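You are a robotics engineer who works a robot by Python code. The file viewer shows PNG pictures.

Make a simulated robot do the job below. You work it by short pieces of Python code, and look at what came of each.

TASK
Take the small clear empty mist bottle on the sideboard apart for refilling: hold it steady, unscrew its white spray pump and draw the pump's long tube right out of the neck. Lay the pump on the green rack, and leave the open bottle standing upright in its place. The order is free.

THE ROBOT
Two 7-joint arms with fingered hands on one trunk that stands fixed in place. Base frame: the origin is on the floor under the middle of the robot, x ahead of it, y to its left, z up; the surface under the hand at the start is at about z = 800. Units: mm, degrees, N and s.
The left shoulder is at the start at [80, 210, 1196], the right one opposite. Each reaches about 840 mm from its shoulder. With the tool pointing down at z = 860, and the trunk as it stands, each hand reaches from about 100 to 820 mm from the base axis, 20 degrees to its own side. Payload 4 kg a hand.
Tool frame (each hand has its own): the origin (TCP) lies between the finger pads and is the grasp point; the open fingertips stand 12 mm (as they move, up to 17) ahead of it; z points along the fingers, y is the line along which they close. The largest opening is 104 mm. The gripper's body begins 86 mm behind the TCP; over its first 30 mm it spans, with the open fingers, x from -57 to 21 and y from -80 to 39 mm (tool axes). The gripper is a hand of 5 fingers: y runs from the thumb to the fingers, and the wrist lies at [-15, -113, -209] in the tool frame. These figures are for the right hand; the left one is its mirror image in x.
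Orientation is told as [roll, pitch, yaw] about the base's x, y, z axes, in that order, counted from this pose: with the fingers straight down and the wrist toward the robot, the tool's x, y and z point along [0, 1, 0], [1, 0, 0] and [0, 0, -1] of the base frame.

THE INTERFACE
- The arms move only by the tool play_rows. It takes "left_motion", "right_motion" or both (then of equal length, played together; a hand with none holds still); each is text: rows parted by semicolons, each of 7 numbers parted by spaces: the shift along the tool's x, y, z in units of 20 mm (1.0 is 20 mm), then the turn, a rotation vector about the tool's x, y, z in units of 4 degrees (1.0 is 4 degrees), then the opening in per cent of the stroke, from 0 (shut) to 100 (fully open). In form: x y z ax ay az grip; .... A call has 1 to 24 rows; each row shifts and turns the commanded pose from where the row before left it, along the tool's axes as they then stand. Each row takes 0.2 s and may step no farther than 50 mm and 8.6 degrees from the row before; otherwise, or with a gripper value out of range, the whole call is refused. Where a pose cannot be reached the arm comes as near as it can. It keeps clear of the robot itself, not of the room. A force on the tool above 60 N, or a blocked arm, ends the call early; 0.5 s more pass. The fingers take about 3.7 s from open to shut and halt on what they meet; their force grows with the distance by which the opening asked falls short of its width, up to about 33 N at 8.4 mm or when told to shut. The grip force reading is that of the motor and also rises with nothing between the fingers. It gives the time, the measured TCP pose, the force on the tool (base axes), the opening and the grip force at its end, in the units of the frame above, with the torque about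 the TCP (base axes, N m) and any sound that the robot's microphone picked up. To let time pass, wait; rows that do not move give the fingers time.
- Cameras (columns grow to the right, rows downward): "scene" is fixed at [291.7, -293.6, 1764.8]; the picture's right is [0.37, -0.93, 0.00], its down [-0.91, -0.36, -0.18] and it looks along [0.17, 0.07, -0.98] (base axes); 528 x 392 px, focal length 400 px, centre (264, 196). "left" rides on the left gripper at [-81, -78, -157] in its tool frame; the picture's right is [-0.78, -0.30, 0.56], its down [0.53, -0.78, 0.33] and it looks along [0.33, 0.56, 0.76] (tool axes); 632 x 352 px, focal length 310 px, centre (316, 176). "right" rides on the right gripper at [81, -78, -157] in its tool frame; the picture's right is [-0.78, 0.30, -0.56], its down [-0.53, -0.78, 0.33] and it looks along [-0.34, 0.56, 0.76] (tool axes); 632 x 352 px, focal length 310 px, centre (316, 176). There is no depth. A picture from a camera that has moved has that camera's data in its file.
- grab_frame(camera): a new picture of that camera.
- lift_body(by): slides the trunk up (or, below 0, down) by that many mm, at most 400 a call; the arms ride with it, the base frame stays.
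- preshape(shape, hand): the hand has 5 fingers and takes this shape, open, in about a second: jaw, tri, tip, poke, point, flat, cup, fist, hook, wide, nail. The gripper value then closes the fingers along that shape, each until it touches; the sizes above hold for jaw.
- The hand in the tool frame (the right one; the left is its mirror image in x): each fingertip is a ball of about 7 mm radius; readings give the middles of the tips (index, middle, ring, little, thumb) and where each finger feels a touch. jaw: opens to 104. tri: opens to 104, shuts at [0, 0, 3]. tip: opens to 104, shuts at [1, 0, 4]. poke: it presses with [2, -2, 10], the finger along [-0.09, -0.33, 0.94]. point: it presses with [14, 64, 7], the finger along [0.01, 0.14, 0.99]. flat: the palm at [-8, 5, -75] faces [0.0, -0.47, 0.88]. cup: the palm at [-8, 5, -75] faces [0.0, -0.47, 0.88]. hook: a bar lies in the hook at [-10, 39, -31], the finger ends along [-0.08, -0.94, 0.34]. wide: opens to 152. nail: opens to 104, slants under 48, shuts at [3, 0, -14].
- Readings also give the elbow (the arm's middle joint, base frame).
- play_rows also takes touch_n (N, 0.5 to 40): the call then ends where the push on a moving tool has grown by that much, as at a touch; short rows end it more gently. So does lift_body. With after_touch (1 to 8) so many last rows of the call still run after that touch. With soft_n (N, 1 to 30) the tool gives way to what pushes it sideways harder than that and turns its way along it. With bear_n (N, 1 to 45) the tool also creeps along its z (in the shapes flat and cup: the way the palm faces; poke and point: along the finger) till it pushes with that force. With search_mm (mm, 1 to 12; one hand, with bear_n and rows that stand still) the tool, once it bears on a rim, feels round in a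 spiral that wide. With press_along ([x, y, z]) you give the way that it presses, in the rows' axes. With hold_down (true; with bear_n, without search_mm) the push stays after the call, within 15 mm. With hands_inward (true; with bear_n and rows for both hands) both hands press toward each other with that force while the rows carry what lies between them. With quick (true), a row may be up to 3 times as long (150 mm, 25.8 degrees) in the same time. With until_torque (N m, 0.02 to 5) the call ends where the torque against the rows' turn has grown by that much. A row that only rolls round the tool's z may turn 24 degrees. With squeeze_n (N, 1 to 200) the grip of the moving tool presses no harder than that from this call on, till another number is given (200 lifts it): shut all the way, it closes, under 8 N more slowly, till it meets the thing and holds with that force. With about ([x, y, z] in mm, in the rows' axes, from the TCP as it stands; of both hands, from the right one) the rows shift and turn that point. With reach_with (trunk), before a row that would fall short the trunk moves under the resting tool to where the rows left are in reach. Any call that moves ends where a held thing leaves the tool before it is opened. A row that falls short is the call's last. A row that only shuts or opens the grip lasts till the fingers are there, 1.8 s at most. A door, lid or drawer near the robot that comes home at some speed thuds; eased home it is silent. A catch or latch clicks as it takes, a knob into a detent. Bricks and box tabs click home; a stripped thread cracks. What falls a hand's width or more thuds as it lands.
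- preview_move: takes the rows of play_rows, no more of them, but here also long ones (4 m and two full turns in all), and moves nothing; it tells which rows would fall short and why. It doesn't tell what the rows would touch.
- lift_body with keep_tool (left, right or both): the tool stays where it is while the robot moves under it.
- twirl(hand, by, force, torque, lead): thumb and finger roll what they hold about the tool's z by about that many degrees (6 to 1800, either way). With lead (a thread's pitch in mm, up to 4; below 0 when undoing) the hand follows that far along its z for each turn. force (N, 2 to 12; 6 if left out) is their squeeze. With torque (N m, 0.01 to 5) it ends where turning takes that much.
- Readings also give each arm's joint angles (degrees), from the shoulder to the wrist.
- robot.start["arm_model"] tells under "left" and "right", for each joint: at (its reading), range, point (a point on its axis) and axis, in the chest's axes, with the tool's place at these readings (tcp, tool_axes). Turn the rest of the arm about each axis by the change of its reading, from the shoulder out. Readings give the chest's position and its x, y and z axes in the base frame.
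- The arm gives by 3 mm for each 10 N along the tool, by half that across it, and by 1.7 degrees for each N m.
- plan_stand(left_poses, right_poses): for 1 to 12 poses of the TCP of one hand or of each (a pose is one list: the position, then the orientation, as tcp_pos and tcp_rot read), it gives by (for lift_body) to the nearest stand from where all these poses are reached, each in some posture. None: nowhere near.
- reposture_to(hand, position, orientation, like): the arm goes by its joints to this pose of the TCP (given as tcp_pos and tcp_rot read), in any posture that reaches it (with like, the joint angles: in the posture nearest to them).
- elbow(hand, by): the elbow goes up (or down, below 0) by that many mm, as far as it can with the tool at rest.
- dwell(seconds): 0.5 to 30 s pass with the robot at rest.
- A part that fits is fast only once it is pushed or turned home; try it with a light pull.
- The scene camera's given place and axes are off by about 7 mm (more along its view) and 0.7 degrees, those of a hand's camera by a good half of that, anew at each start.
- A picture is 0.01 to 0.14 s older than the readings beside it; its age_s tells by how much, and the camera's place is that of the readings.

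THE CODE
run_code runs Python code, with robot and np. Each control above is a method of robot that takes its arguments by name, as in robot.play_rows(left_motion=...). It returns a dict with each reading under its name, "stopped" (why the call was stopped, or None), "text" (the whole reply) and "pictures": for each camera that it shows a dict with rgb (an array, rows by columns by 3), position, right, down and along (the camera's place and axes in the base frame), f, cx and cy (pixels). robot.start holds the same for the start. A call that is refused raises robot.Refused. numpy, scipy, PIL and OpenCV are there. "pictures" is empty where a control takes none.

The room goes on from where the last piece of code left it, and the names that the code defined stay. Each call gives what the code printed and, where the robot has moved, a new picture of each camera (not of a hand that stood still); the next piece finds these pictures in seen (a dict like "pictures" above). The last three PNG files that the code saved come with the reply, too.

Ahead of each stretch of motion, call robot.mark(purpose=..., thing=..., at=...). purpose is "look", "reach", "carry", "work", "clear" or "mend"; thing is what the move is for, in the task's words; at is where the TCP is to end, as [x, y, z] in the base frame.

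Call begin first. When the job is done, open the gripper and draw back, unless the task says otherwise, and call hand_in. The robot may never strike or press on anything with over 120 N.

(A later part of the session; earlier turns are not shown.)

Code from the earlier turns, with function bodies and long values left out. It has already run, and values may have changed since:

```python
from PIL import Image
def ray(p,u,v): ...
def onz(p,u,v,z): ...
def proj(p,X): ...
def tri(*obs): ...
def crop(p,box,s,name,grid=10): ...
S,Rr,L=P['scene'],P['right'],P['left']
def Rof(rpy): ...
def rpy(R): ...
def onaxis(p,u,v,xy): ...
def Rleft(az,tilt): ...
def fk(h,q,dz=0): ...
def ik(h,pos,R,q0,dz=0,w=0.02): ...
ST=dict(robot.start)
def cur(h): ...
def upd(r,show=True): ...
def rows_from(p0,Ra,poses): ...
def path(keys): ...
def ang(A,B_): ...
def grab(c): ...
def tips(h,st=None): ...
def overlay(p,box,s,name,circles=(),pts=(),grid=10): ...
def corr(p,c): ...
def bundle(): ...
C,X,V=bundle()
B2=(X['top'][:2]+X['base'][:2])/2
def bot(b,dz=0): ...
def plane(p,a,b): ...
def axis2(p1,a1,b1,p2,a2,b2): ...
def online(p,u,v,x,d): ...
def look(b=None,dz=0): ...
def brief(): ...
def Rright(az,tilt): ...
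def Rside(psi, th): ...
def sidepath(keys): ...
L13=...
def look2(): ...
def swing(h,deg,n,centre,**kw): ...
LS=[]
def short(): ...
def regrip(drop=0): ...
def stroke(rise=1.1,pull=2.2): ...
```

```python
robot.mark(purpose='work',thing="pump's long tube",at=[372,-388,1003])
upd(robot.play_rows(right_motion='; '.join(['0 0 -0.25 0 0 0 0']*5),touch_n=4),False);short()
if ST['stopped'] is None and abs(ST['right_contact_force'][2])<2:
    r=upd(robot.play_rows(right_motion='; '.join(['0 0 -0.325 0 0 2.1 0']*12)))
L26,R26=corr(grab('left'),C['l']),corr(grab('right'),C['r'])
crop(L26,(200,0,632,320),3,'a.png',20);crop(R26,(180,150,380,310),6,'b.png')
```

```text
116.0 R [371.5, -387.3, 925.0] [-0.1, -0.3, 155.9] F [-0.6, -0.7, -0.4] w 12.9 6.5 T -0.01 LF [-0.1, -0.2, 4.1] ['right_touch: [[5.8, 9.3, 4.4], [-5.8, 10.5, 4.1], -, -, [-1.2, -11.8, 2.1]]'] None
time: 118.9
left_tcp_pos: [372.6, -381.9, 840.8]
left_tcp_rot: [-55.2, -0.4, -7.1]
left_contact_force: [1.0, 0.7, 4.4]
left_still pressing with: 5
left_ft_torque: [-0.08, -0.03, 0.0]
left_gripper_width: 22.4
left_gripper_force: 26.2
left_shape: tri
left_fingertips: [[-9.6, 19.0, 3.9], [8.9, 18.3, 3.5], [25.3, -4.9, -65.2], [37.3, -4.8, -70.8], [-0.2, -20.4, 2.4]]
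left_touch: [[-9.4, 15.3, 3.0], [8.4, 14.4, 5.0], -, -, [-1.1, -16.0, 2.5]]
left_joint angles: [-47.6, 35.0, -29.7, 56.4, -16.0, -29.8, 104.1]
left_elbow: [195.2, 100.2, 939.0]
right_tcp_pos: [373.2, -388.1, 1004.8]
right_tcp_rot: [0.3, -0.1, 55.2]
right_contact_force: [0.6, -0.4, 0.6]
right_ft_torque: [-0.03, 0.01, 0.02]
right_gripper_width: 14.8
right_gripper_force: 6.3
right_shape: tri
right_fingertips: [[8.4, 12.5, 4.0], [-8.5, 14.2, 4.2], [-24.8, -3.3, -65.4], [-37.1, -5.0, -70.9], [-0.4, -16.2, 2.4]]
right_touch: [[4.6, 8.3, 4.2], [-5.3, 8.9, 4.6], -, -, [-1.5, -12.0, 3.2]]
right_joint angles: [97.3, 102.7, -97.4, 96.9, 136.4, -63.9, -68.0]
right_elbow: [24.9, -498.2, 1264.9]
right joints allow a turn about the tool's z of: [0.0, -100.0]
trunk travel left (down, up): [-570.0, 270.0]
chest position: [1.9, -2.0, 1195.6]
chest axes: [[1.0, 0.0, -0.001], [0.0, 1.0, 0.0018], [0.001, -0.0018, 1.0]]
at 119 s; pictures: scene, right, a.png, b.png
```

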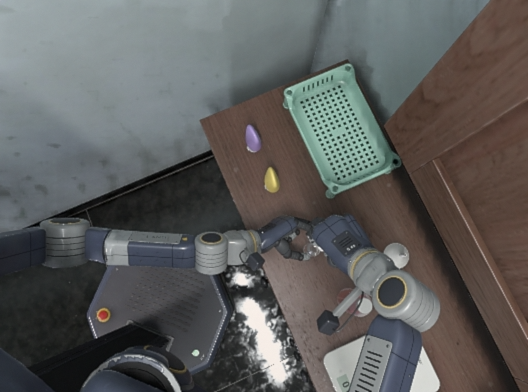

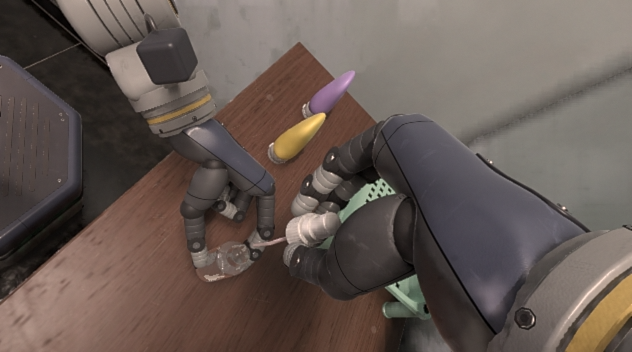

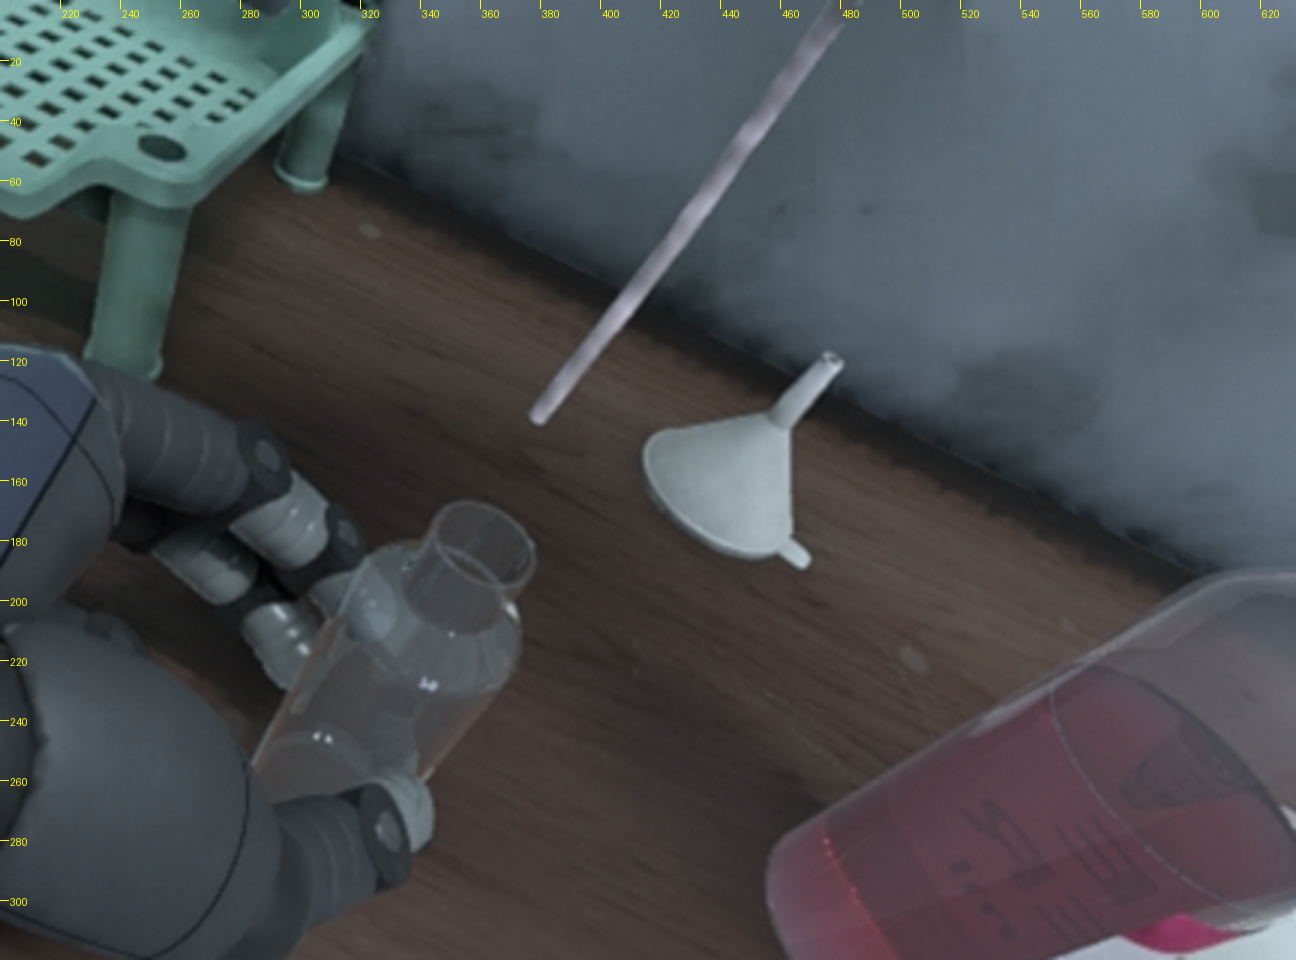

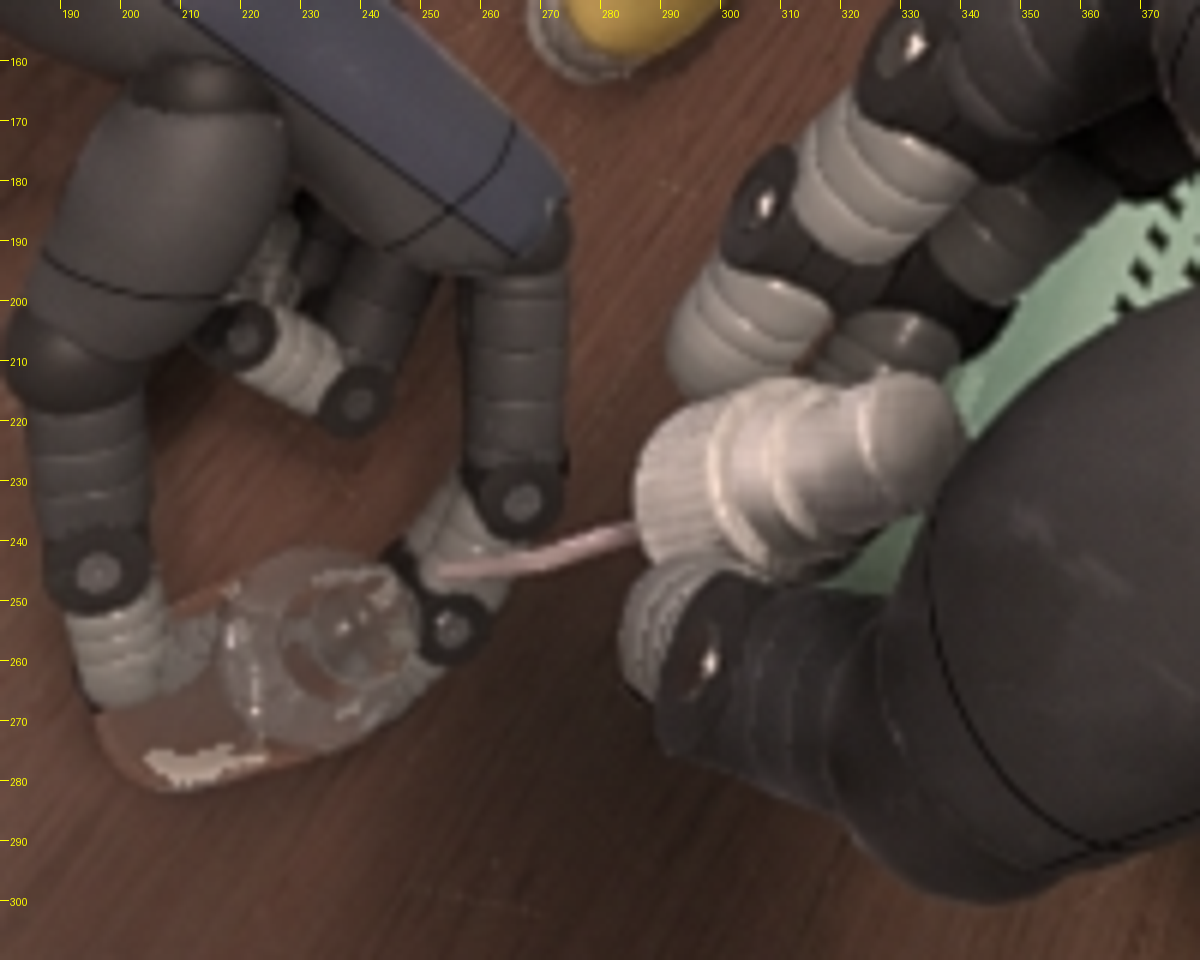

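```python
pr,Rc=cur('right')
tt,e=tri((L26,200+538/3,417/3),(R26,180+432/6,150+572/6));tipT=Rc.T@(tt-pr);print('tube tip',tt,e,tipT)
print('neck',tri((L26,200+484/3,545/3),(R26,240.5,253.5)),onz(R26,211,265.5,799.5))
U=(X['h3']-X['h1'])*[1,1,0];U/=np.linalg.norm(U);Vv=np.array([U[1],-U[0],0]);RC=(X['h1']+X['h2']+X['h3']+X['h4'])/4*[1,1,0];print(U,RC)
n,o=plane(V['S'],(290.5,109),(323.5,180))
for p_,u,v in((L13,150,2),(L13,245,64),(V['R0'],208,5),(V['R0'],238,90)):
    o2,d=ray(p_,u,v);P_=o2+d*((o-o2)@n)/(d@n);print('rim',P_.round(0),((P_-RC)@U).round(0),((P_-RC)@Vv).round(0))
H=np.array([(8.5,14,4,7.5),(9,24,-10,9),(10,36,-28,10),(10,33,-52,11),(10,30,-75,14),(-8.5,14,4,7.5),(0,-16,3,9),(2,-27,-17,11),(4,-40,-48,14),(2,-40,-80,21),(0,-50,-105,22),(5,15,-90,17),(5,-15,-110,17),(-15,-65,-145,43),(-15,-113,-209,70),(88,-88,-170,30),(55,-80,-160,12)],float)
ob=[RC+U*u+Vv*v+[0,0,863] for u in np.arange(-100,101,8) for v in(-84,-77,77,84)]+[RC+U*u+Vv*v+[0,0,874] for u in(-135,-120,120,135) for v in np.arange(-85,86,8)]+[RC+U*u+Vv*v+[0,0,872] for u in(-110,110) for v in(-82,-72,72,82)]
ob+=[RC+U*u+Vv*v+[0,0,z] for u in(-135,135) for v in(-86,86) for z in range(800,870,10)]
for c,rad,h in(((485,-243),27,908),((562,-165),27,908),((372,-386),17,897),((434,-581),20,866),((298,-511),30,960)):
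    ob+=[np.array([c[0]+rad*np.cos(t),c[1]+rad*np.sin(t),z]) for t in np.arange(0,6.28,.5) for z in np.linspace(800,h,8)]
ob=np.array(ob)
def clear(p,R):
    W=p+H[:,:3]@R.T;D=np.linalg.norm(W[:,None]-ob[None],axis=2).min(1)-H[:,3]
    D=np.minimum(D,W[:,2]-H[:,3]-800);D=np.minimum(D,110-(W-RC)@Vv-H[:,3]);return D.min(),int(D.argmin())
res=[]
for psi in(60,75,90,100):
  for th in(30,35,40):
    best=None
    for u0 in range(-30,61,10):
      for v0 in range(-35,21,5):
        Rs=Rside(psi,th);p=RC+U*u0+Vv*v0+[0,0,856];a=np.array([np.sin(np.radians(psi)),-np.cos(np.radians(psi)),0]);t=p+a*88-RC;hd=p-a*27-RC
        if t@Vv>56 or t@U>98 or hd@Vv<-55: continue
        c=clear(p,Rs)
        if best is None or c[0]>best[0][0]: best=(c,u0,v0,p.round(0))
    print(psi,th,best)
```

```text
tube tip [ 372.9 -384.   919.5] [0.7, 0.7] [ 2.1395787   3.04661631 85.31781955]
neck (array([ 371.6, -387.2,  892.7]), [0.3, 0.3]) [ 373.21513332 -387.24872069  799.5       ]
[0.70738834 0.70682511 0.        ] [ 660.78407666 -349.57484248    0.        ]
rim [ 604. -285.  844.] 6.0 -86.0
rim [ 537. -351.  844.] -88.0 -86.0
rim [ 655. -237.  836.] 76.0 -83.0
rim [ 537. -350.  846.] -88.0 -87.0
60 30 None
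60 35 None
60 40 None
75 30 ((np.float64(-0.6166032517095594), 3), 0, -25, array([ 643., -332.,  856.]))
75 35 ((np.float64(-0.2636941535300448), 2), 0, -25, array([ 643., -332.,  856.]))
75 40 ((np.float64(0.888400103808177), 2), -10, -25, array([ 636., -339.,  856.]))
90 30 ((np.float64(2.8246084858643936), 3), 20, -10, array([ 668., -328.,  856.]))
90 35 ((np.float64(6.7240052961063235), 3), -30, -10, array([ 632., -364.,  856.]))
90 40 ((np.float64(10.993668252662765), 3), -30, -10, array([ 632., -364.,  856.]))
100 30 ((np.float64(14.141901891718664), 4), 0, 5, array([ 664., -353.,  856.]))
100 35 ((np.float64(19.863786475179197), 4), -10, 5, array([ 657., -360.,  856.]))
100 40 ((np.float64(23.205885208160772), 3), 10, 5, array([ 671., -346.,  856.]))
at 119 s; pictures: none, as the robot has not moved
```

```python
pr,Rc=cur('right');pl,Rl=cur('left')
lay=np.array([664,-353,856.]);Rlay=Rside(100,30);abv=lay+[0,0,62]
psr=sidepath([(0,pr,55.2,90,0),(3,pr+[30,2,0],58,85,0),(11,[590,-362,975],88,46,0),(15,[655,-354,942],99,31.5,0),(18,abv,100,30,0)])
outL=np.array([352,-235,945.])
psl=[(pl+[0,0,1.2],Rl,g) for g in(0,26,32,38,44,50,55)]+path([(0,pl+[0,0,1.2],Rl,55),(2,pl-Rl[:,2]*12+[0,0,1],Rl,62),(6,pl-Rl[:,2]*80,Rl,70),(11,outL,Rl,70)])
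print(len(psr),len(psl),max(ang(a,b[1]) for a,b in zip([Rc]+[p[1] for p in psr],psr)),max(np.linalg.norm(a-b[0]) for a,b in zip([pr]+[p[0] for p in psr],psr)))
q=np.array(ST['right_joint angles'],float)
for i,(p_,R_,_) in enumerate(psr+[(lay,Rlay,0)]):
    q,e=ik('right',p_,R_,q,w=0.05);pts=fk('right',q)[2];w=pts[5]
    if i%2==0: print(i,q.round(0),round(e,1),'clear',np.round(clear(p_,R_),0),'tube',(p_+R_@tipT).round(0),'el',pts[3].round(0),'wr',w.round(0),'d',round((w[0]-580)*.707-(w[1]+5)*.707),'lim',round(415*(1765-w[2]-50)/965))
print(robot.preview_move(right_motion=rows_from(pr,Rc,psr+[(lay,Rlay,0)]),left_motion=rows_from(pl,Rl,psl+[psl[-1]]))['text'])
```

```text
18 18 7.356627880335924 27.776112708404533
0 [ 96. 101. -96.  96. 134. -64. -68.] 0.0 clear [96.  6.] tube [ 382. -385.  919.] el [  29. -500. 1256.] wr [ 326. -488. 1214.] d 162 lim 215
2 [ 94.  99. -94.  95. 130. -63. -68.] 0.0 clear [96.  6.] tube [ 409. -386.  920.] el [  42. -505. 1242.] wr [ 340. -481. 1215.] d 167 lim 215
4 [ 89.  95. -92.  93. 125. -61. -72.] 0.0 clear [103.   6.] tube [ 456. -387.  918.] el [  65. -509. 1224.] wr [ 363. -470. 1210.] d 175 lim 217
6 [ 84.  90. -90.  89. 120. -58. -82.] 0.0 clear [110.   0.] tube [ 521. -382.  916.] el [  95. -510. 1196.] wr [ 391. -461. 1194.] d 189 lim 224
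8 [ 78.  83. -87.  82. 117. -56. -98.] 0.0 clear [101.   0.] tube [ 591. -373.  914.] el [ 125. -505. 1157.] wr [ 422. -462. 1167.] d 211 lim 236
10 [  72.   75.  -83.   73.  118.  -56. -116.] 0.0 clear [93. 15.] tube [ 648. -361.  912.] el [ 152. -491. 1118.] wr [ 452. -471. 1136.] d 238 lim 249
12 [  65.   69.  -76.   62.  120.  -60. -135.] 0.0 clear [72. 14.] tube [ 696. -349.  907.] el [ 182. -470. 1084.] wr [ 482. -483. 1098.] d 269 lim 265
14 [  58.   65.  -70.   50.  122.  -64. -149.] 0.0 clear [50. 14.] tube [ 725. -340.  896.] el [ 207. -448. 1063.] wr [ 504. -493. 1064.] d 291 lim 280
16 [  55.   63.  -66.   45.  120.  -66. -154.] 0.0 clear [43. 14.] tube [ 734. -338.  881.] el [ 217. -436. 1052.] wr [ 511. -494. 1044.] d 298 lim 288
18 [  49.   58.  -61.   33.  119.  -67. -166.] 0.1 clear [14.  4.] tube [ 735. -337.  811.] el [ 229. -410. 1028.] wr [ 513. -495.  974.] d 299 lim 319
every row is in reach
left fingertips at the last pose, as now bent (base frame): [[370.0, -247.0, 948.0], [371.0, -236.0, 933.0], [356.0, -168.0, 960.0], [356.0, -156.0, 953.0], [331.0, -236.0, 941.0]]
right fingertips at the last pose, as now bent (base frame): [[661.0, -341.0, 846.0], [669.0, -338.0, 861.0], [621.0, -364.0, 909.0], [622.0, -365.0, 923.0], [669.0, -369.0, 854.0]]
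at 119 s; pictures: scene
```

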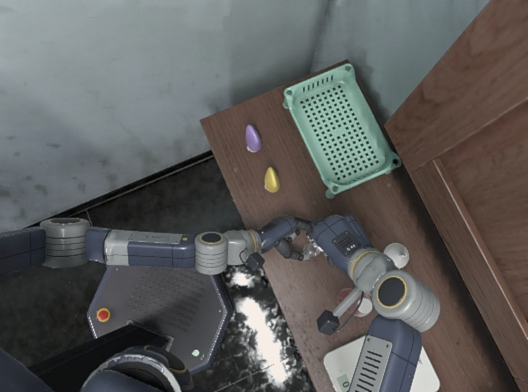

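```python
psr=sidepath([(0,pr,55.2,90,0),(3,pr+[26,7,0],57,85,0),(11,[580,-346,968],86,46,0),(15,[655,-351,940],99,31.5,0),(18,abv,100,30,0)])
mr,ml=rows_from(pr,Rc,psr),rows_from(pl,Rl,psl)
pv=robot.preview_move(right_motion=mr,left_motion=ml)['text'];print(pv.split('\n')[0])
if pv.startswith('every'):
    robot.mark(purpose='carry',thing='white spray pump',at=lay.tolist())
    r=upd(robot.play_rows(right_motion=mr,left_motion=ml))
    L27,R27,S27=corr(grab('left'),C['l']),corr(grab('right'),C['r']),corr(grab('scene'),C['s'])
    overlay(L27,(0,0,632,352),2,'a.png',bot(B2)[:1],(),50);crop(R27,(0,0,632,352),2,'b.png',50);crop(S27,(250,50,450,290),5,'c.png',20)
```

```text
every row is in reach
time: 122.9
left_tcp_pos: [353.2, -234.3, 941.2]
left_tcp_rot: [-54.9, 0.0, -7.0]
left_contact_force: [-1.0, 0.4, 0.6]
left_ft_torque: [0.0, -0.01, 0.01]
left_gripper_width: 70.8
left_gripper_force: 0.0
left_shape: tri
left_fingertips: [[-8.6, 42.7, 3.7], [9.3, 43.1, 4.0], [25.4, -7.3, -54.7], [35.4, -8.2, -62.0], [0.5, -44.8, 2.7]]
left_joint angles: [-26.8, 15.1, -32.2, 103.2, 0.3, -53.4, 75.6]
left_elbow: [142.1, 191.1, 898.2]
right_tcp_pos: [663.5, -355.1, 918.0]
right_tcp_rot: [-59.9, 0.5, 100.0]
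right_contact_force: [-0.3, -0.3, 0.9]
right_ft_torque: [0.0, 0.04, -0.02]
right_gripper_width: 14.9
right_gripper_force: 6.1
right_shape: tri
right_fingertips: [[9.0, 13.2, 4.2], [-8.4, 14.1, 3.6], [-24.8, -3.3, -65.4], [-37.1, -5.0, -70.9], [-0.4, -16.2, 2.4]]
right_touch: [[6.1, 9.8, 4.3], [-6.7, 9.9, 3.9], -, -, [-1.0, -11.7, 3.0]]
right_joint angles: [56.4, 65.5, -75.3, 45.6, 129.2, -62.5, -156.9]
right_elbow: [216.7, -444.2, 1067.8]
left joints allow a turn about the tool's z of: [30.0, -130.0]
right joints allow a turn about the tool's z of: [140.0, -60.0]
trunk travel left (down, up): [-570.0, 270.0]
chest position: [2.4, -1.0, 1196.4]
chest axes: [[1.0, 0.0, -0.0021], [0.0, 1.0, 0.0014], [0.0021, -0.0014, 1.0]]
at 123 s; pictures: scene, right, left, a.png, b.png, c.png
```

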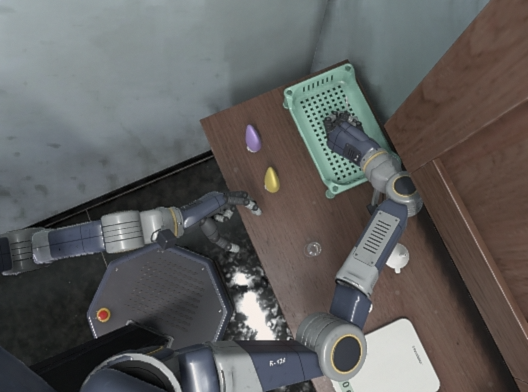

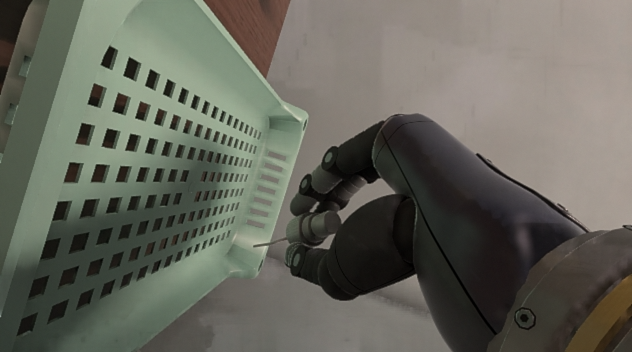

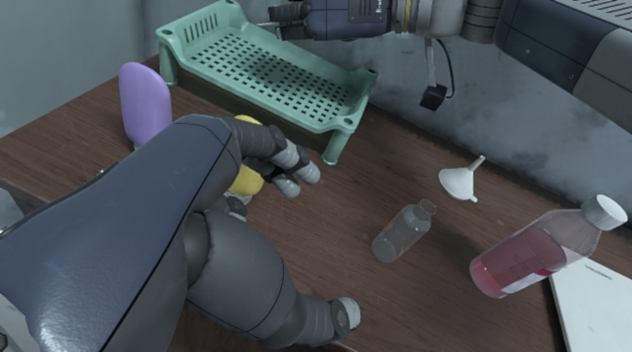

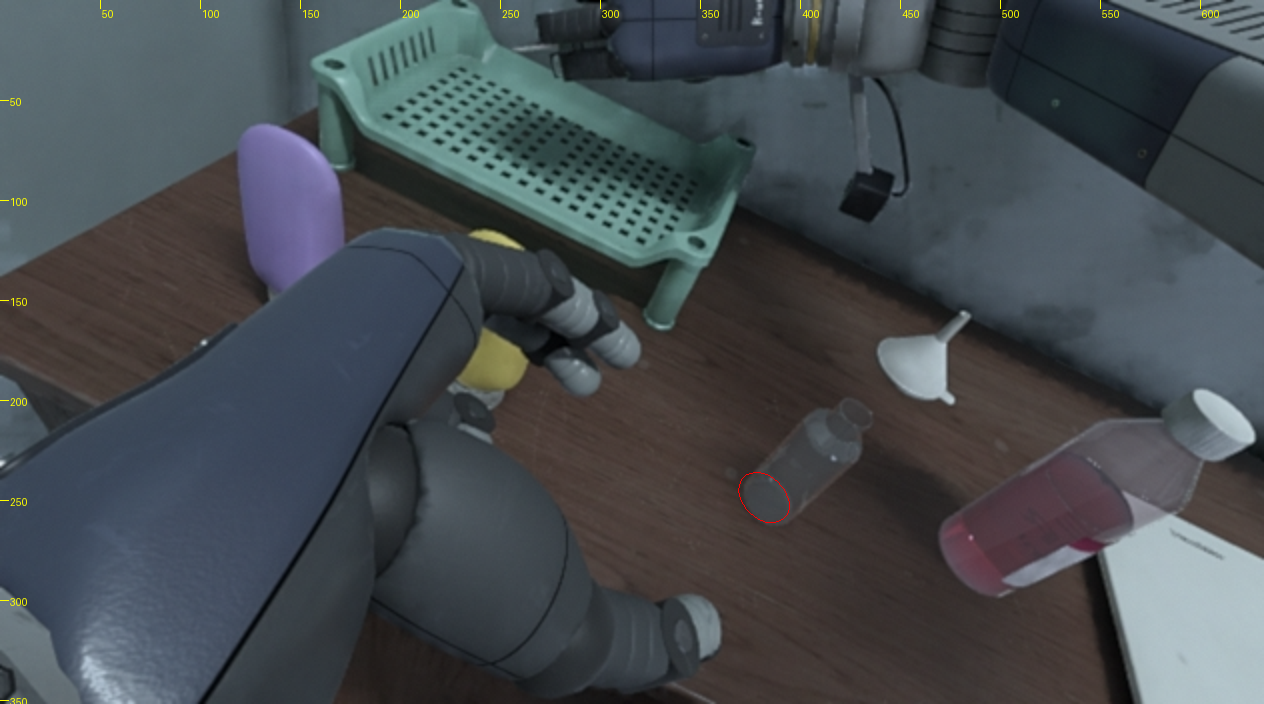

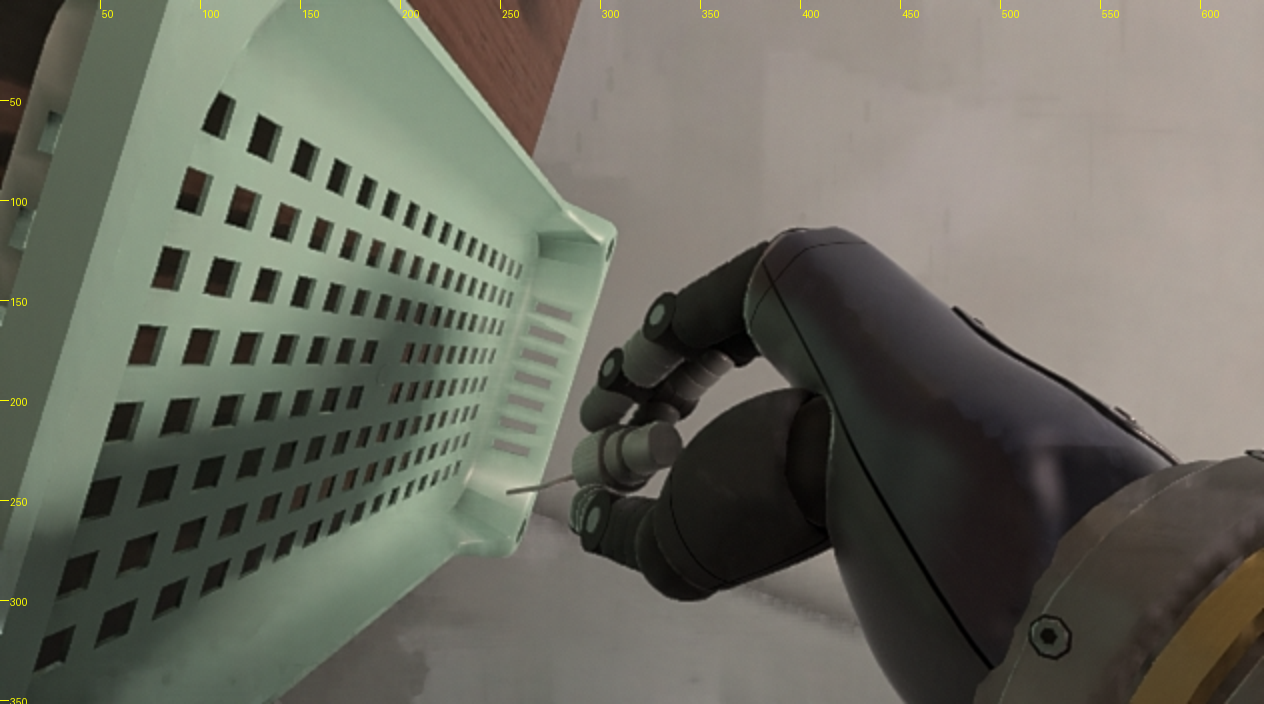

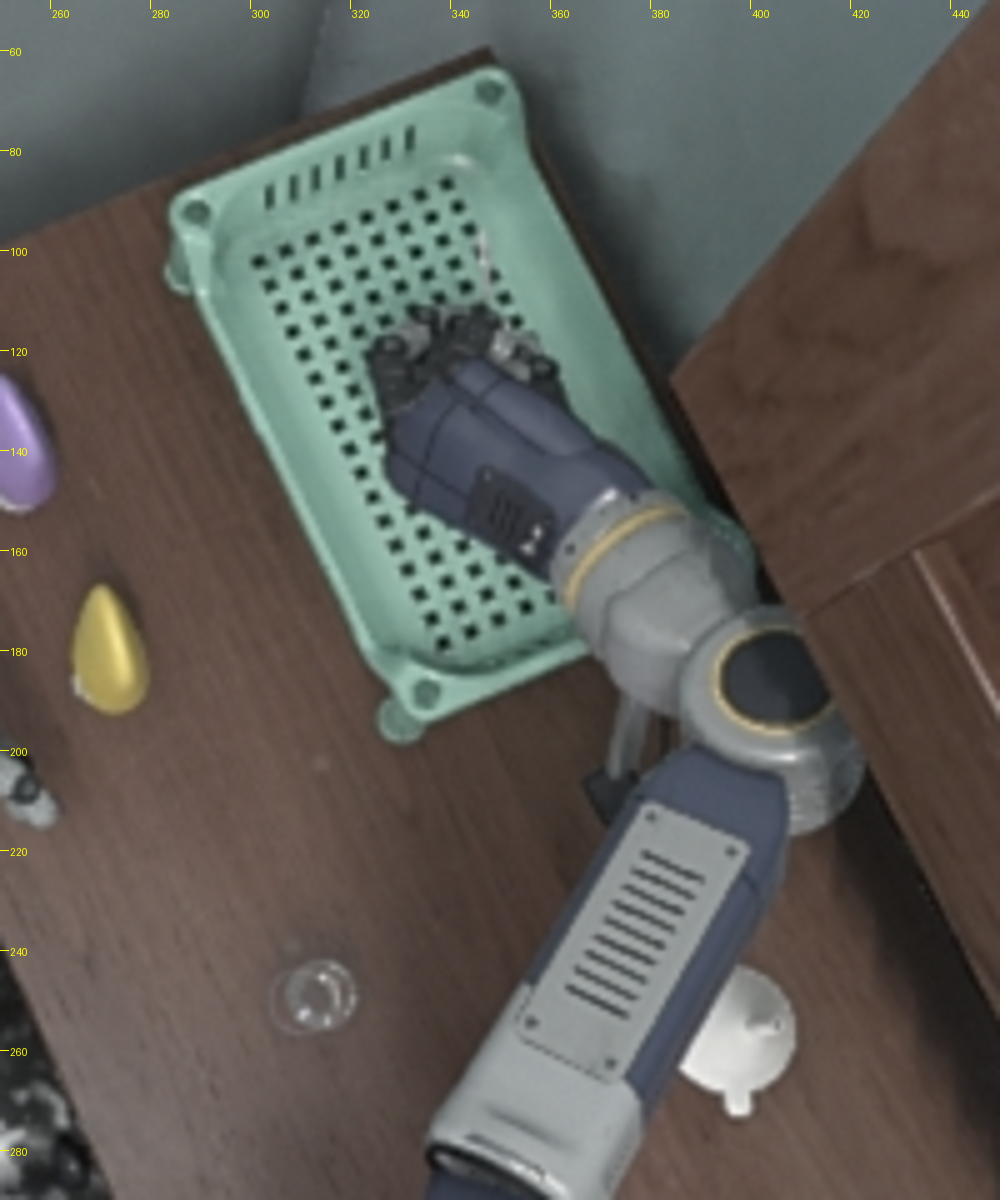

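```python
print('floor',tri((L27,194,59),(R27,260,135)),tri((L27,322,122.5),(R27,109.5,57.5)))
pr,Rc=cur('right');a=Rc[:,2]*[1,1,0];a/=np.linalg.norm(a)
robot.mark(purpose='carry',thing='white spray pump',at=(lay-a*8).round(0).tolist())
ps=[(np.r_[lay[:2],z]-a*b,Rlay,0) for z,b in((906,0),(894,0),(884,0),(878,1),(872,3.5),(866,5.5),(861,7),(856,8))]
r=upd(robot.play_rows(right_motion=rows_from(pr,Rc,ps),touch_n=3))
L28,R28=corr(grab('left'),C['l']),corr(grab('right'),C['r'])
crop(L28,(140,0,460,180),4,'a.png',20);crop(R28,(150,100,420,330),4,'b.png',20)
```

```text
floor (array([ 698.9, -237.5,  835. ]), [1.3, 1.3]) (array([ 558. , -378.4,  835.2]), [2.3, 2.3])
time: 125.9
left_tcp_pos: [353.6, -235.1, 941.1]
left_tcp_rot: [-54.9, 0.0, -7.1]
left_contact_force: [0.9, 0.1, -0.5]
left_ft_torque: [0.0, -0.01, 0.03]
left_gripper_width: 70.8
left_gripper_force: 0.1
left_shape: tri
left_fingertips: [[-8.6, 42.7, 3.7], [9.3, 43.1, 4.0], [25.4, -7.3, -54.7], [35.4, -8.2, -62.0], [0.5, -44.8, 2.7]]
left_joint angles: [-26.7, 15.2, -32.2, 103.0, 0.5, -53.3, 75.4]
left_elbow: [142.1, 191.1, 898.2]
right_tcp_pos: [655.6, -353.5, 855.6]
right_tcp_rot: [-60.3, -0.3, 99.9]
right_contact_force: [-0.3, 0.2, 0.6]
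right_ft_torque: [0.01, -0.03, 0.03]
right_gripper_width: 15.0
right_gripper_force: 7.4
right_shape: tri
right_fingertips: [[9.0, 13.2, 4.2], [-8.8, 13.6, 2.4], [-24.8, -3.3, -65.4], [-37.1, -5.0, -70.9], [-0.4, -16.2, 2.4]]
right_touch: [[5.2, 8.5, 3.0], [-5.9, 9.7, 4.1], -, -, [-2.3, -11.9, 3.3]]
right_joint angles: [53.7, 59.6, -74.0, 37.7, 130.2, -63.6, -166.7]
right_elbow: [215.4, -425.6, 1042.9]
right joints allow a turn about the tool's z of: [130.0, -30.0]
trunk travel left (down, up): [-570.0, 270.0]
chest position: [2.5, -1.0, 1196.8]
chest axes: [[1.0, 0.0, -0.0022], [0.0, 1.0, 0.0014], [0.0022, -0.0014, 1.0]]
at 126 s; pictures: scene, right, a.png, b.png
```

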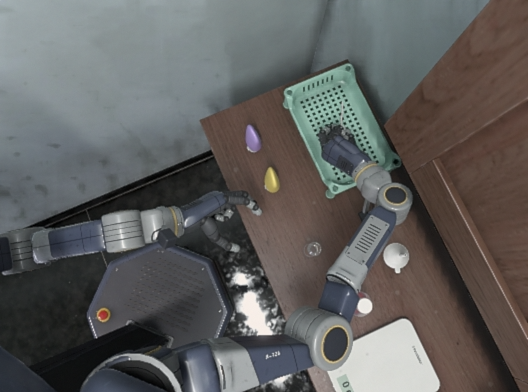

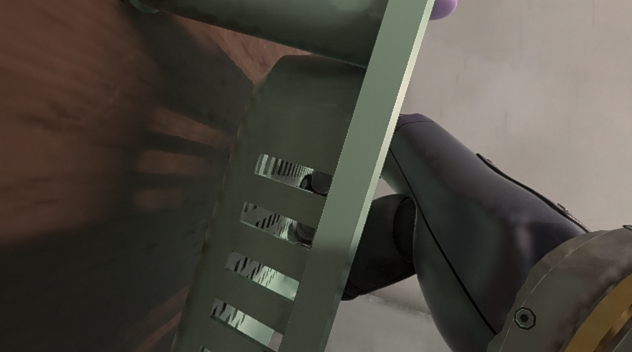

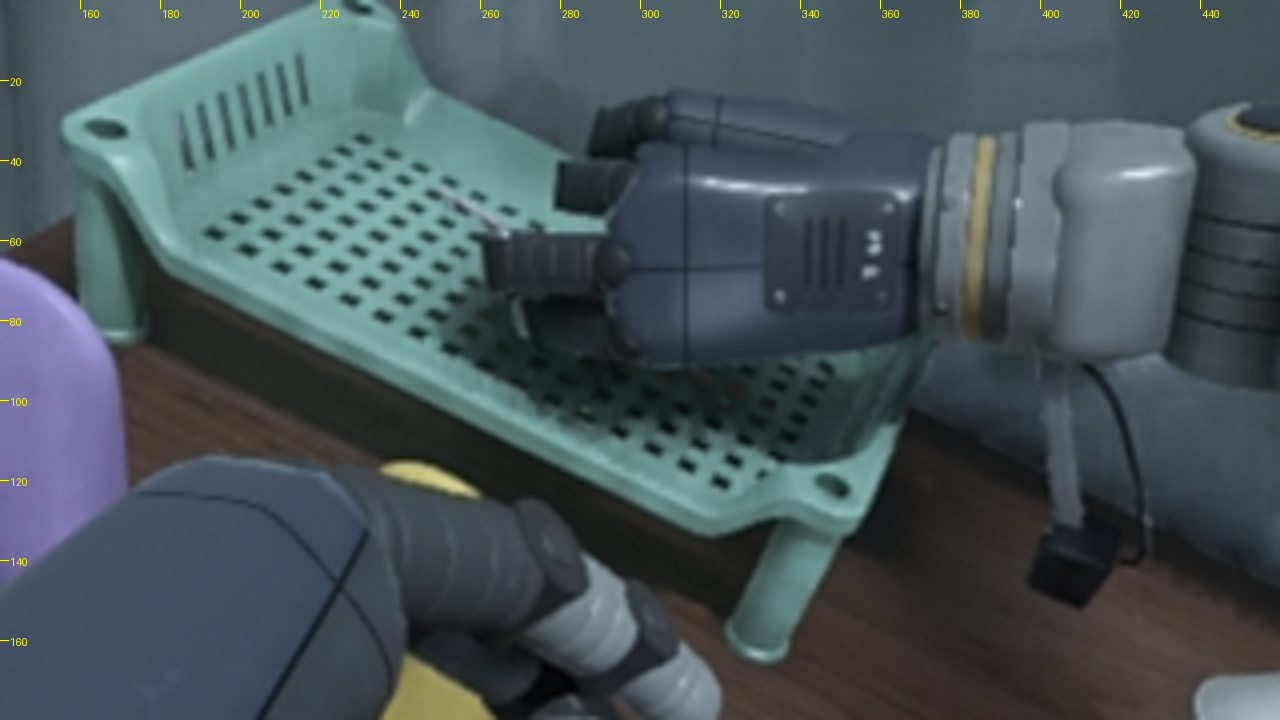

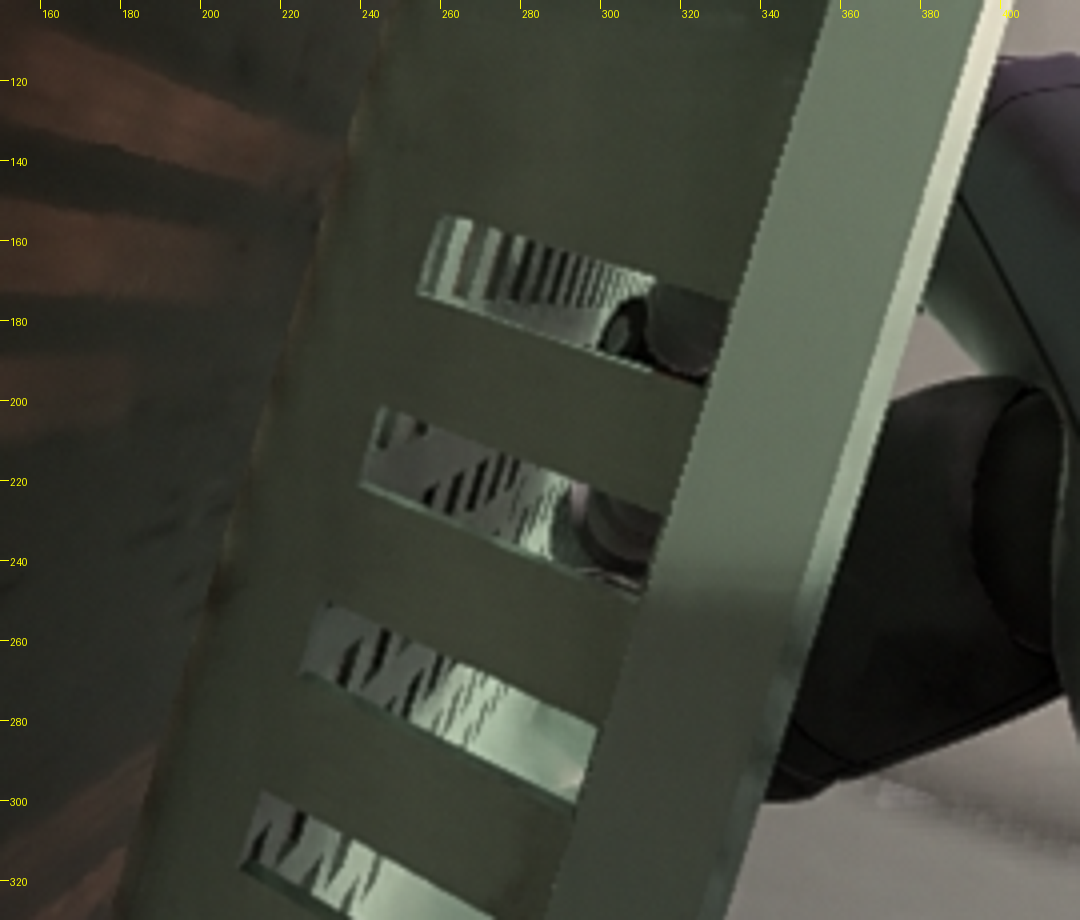

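```python
pr,Rc=cur('right');lo_=pr+[0,0,-2];outR=np.array([545,-372,995.])
robot.mark(purpose='clear',thing='white spray pump',at=outR.tolist())
upd(robot.play_rows(right_motion=rows_from(pr,Rc,[(lo_,Rc,g) for g in(0,18,22,26,30,35,39)])),False);short()
if ST['stopped'] is None:
    pr,Rc=cur('right')
    ps=path([(0,pr,Rc,39),(2,pr+[0,0,14],Rc,39),(5,pr+[-8,0,70],Rc,48),(12,outR,Rside(88,38),65)])
    r=upd(robot.play_rows(right_motion=rows_from(pr,Rc,ps)))
L29,R29,S29=corr(grab('left'),C['l']),corr(grab('right'),C['r']),corr(grab('scene'),C['s'])
overlay(L29,(0,0,632,352),2,'a.png',bot(B2)[:1],(),50);crop(R29,(0,0,632,352),2,'b.png',50);crop(S29,(230,50,450,340),4,'c.png',20)
```

```text
128.8 R [656.1, -352.5, 851.7] [-60.2, -0.3, 99.8] F [0.3, 0.8, -0.3] w 37.9 0.0 T 0.0 LF [0.1, -0.2, 0.0] ['left_mean force: [0.03, 0.01, 0.02]', 'right_mean force: [0.07, -0.13, 0.06]'] None
time: 131.7
left_tcp_pos: [353.3, -235.1, 941.1]
left_tcp_rot: [-54.9, 0.0, -7.1]
left_contact_force: [0.2, 0.1, -0.7]
left_ft_torque: [-0.01, -0.01, 0.0]
left_gripper_width: 70.8
left_gripper_force: 0.0
left_shape: tri
left_fingertips: [[-8.6, 42.7, 3.7], [9.3, 43.1, 4.0], [25.4, -7.3, -54.7], [35.4, -8.2, -62.0], [0.5, -44.8, 2.7]]
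left_joint angles: [-26.7, 15.2, -32.2, 103.0, 0.7, -53.4, 75.3]
left_elbow: [140.2, 192.5, 900.5]
right_tcp_pos: [544.9, -369.1, 996.0]
right_tcp_rot: [-51.8, 0.0, 88.4]
right_contact_force: [0.1, -0.6, 0.4]
right_ft_torque: [-0.03, 0.0, 0.02]
right_gripper_width: 68.0
right_gripper_force: 0.1
right_shape: tri
right_fingertips: [[9.0, 40.4, 3.6], [-9.3, 40.6, 3.7], [-25.0, -6.5, -54.7], [-35.8, -8.5, -61.5], [-0.1, -41.3, 2.8]]
right_joint angles: [85.0, 75.5, -86.4, 86.5, 123.1, -51.0, -123.1]
right_elbow: [86.9, -501.4, 1117.8]
right joints allow a turn about the tool's z of: [220.0, -80.0]
trunk travel left (down, up): [-570.0, 270.0]
chest position: [2.1, -2.6, 1194.7]
chest axes: [[1.0, 0.0001, -0.0014], [-0.0001, 1.0, 0.0017], [0.0014, -0.0017, 1.0]]
at 132 s; pictures: scene, right, a.png, b.png, c.png
```

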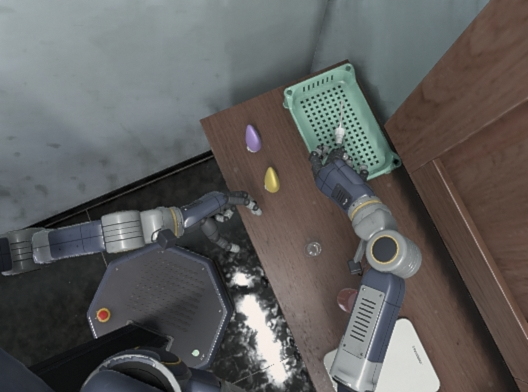

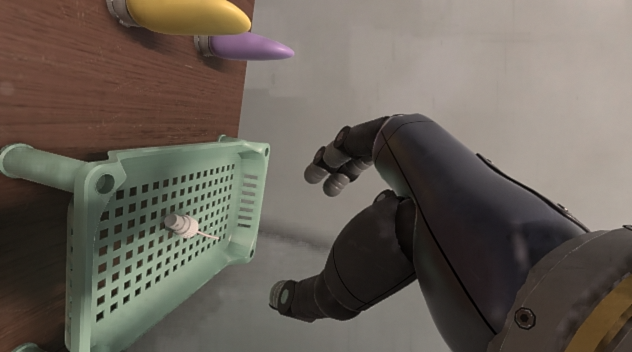

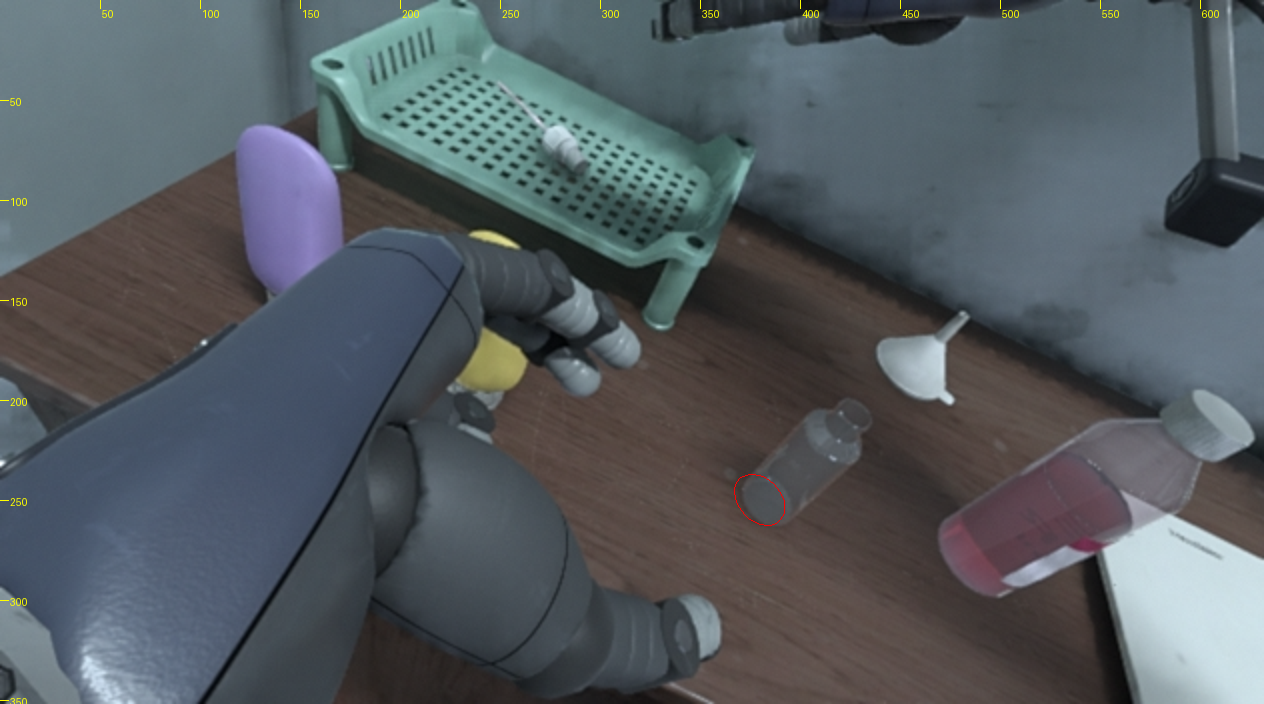

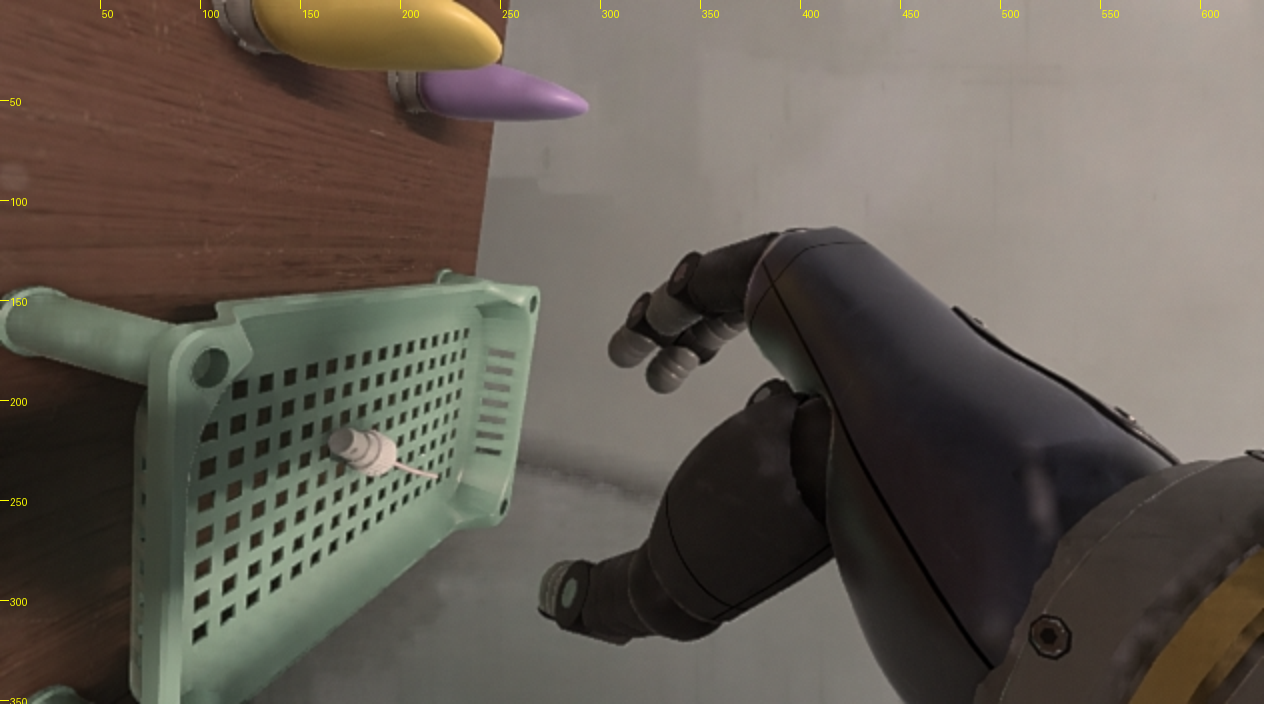

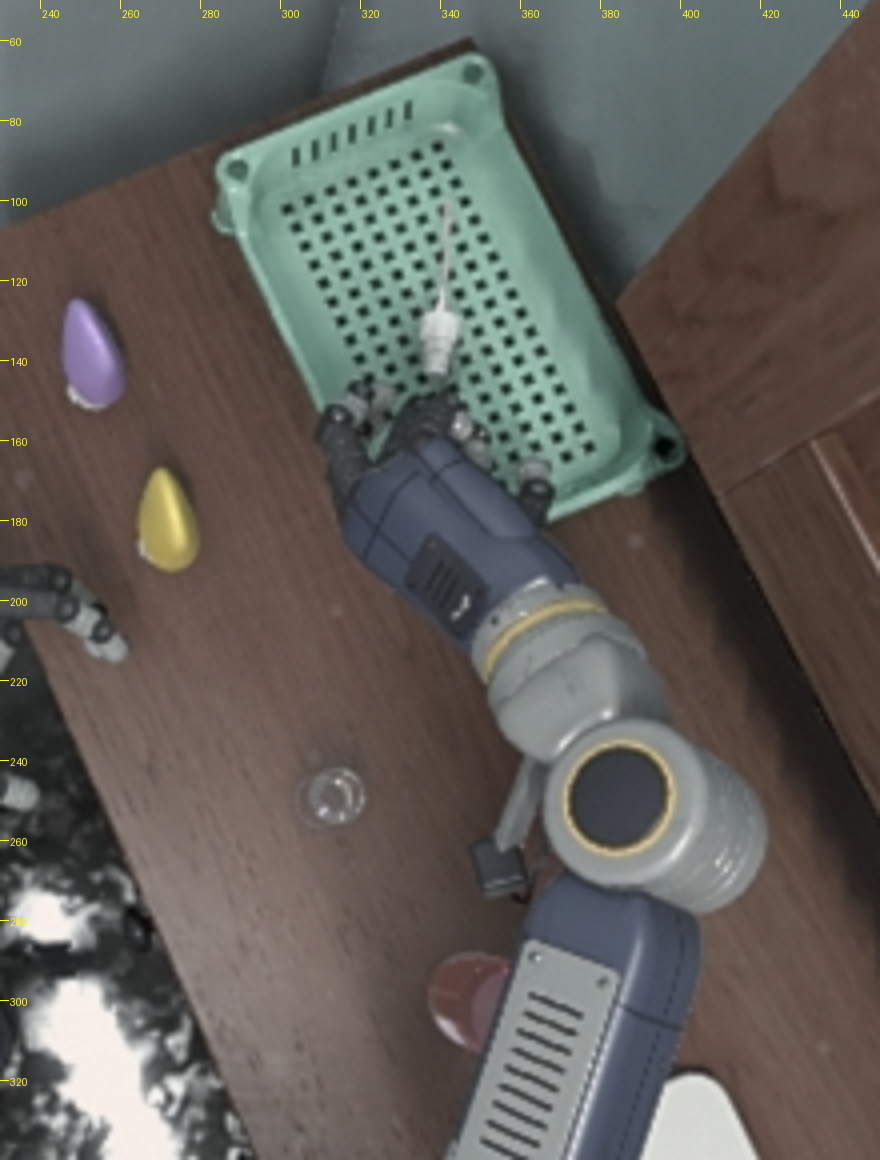

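```python
import time; time.sleep(2)
S30,R30=corr(grab('scene'),C['s']),corr(grab('right'),C['r'])
def pair(a,b,name):
    im=Image.new('RGB',(a.width*2,a.height));im.paste(a,(0,0));im.paste(b,(a.width,0));im.save(name)
pair(crop(S,(230,50,450,392),3,None,20),crop(S30,(230,50,450,392),3,None,20),'a.png')
pair(crop(R29,(140,180,250,270),6,None),crop(R30,(140,180,250,270),6,None),'b.png')
print('bottle base now',onz(L29,383.5,249,799.5).round(0),'neck',tri((L29,426.5,207.5),(S30,315,248.5)),'start',B2.round(0))
```

```text
bottle base now [ 371. -391.  800.] neck (array([ 370.2, -386.4,  894.1]), [0.9, 0.9]) start [ 372. -386.]
at 132 s; pictures: a.png, b.png
```

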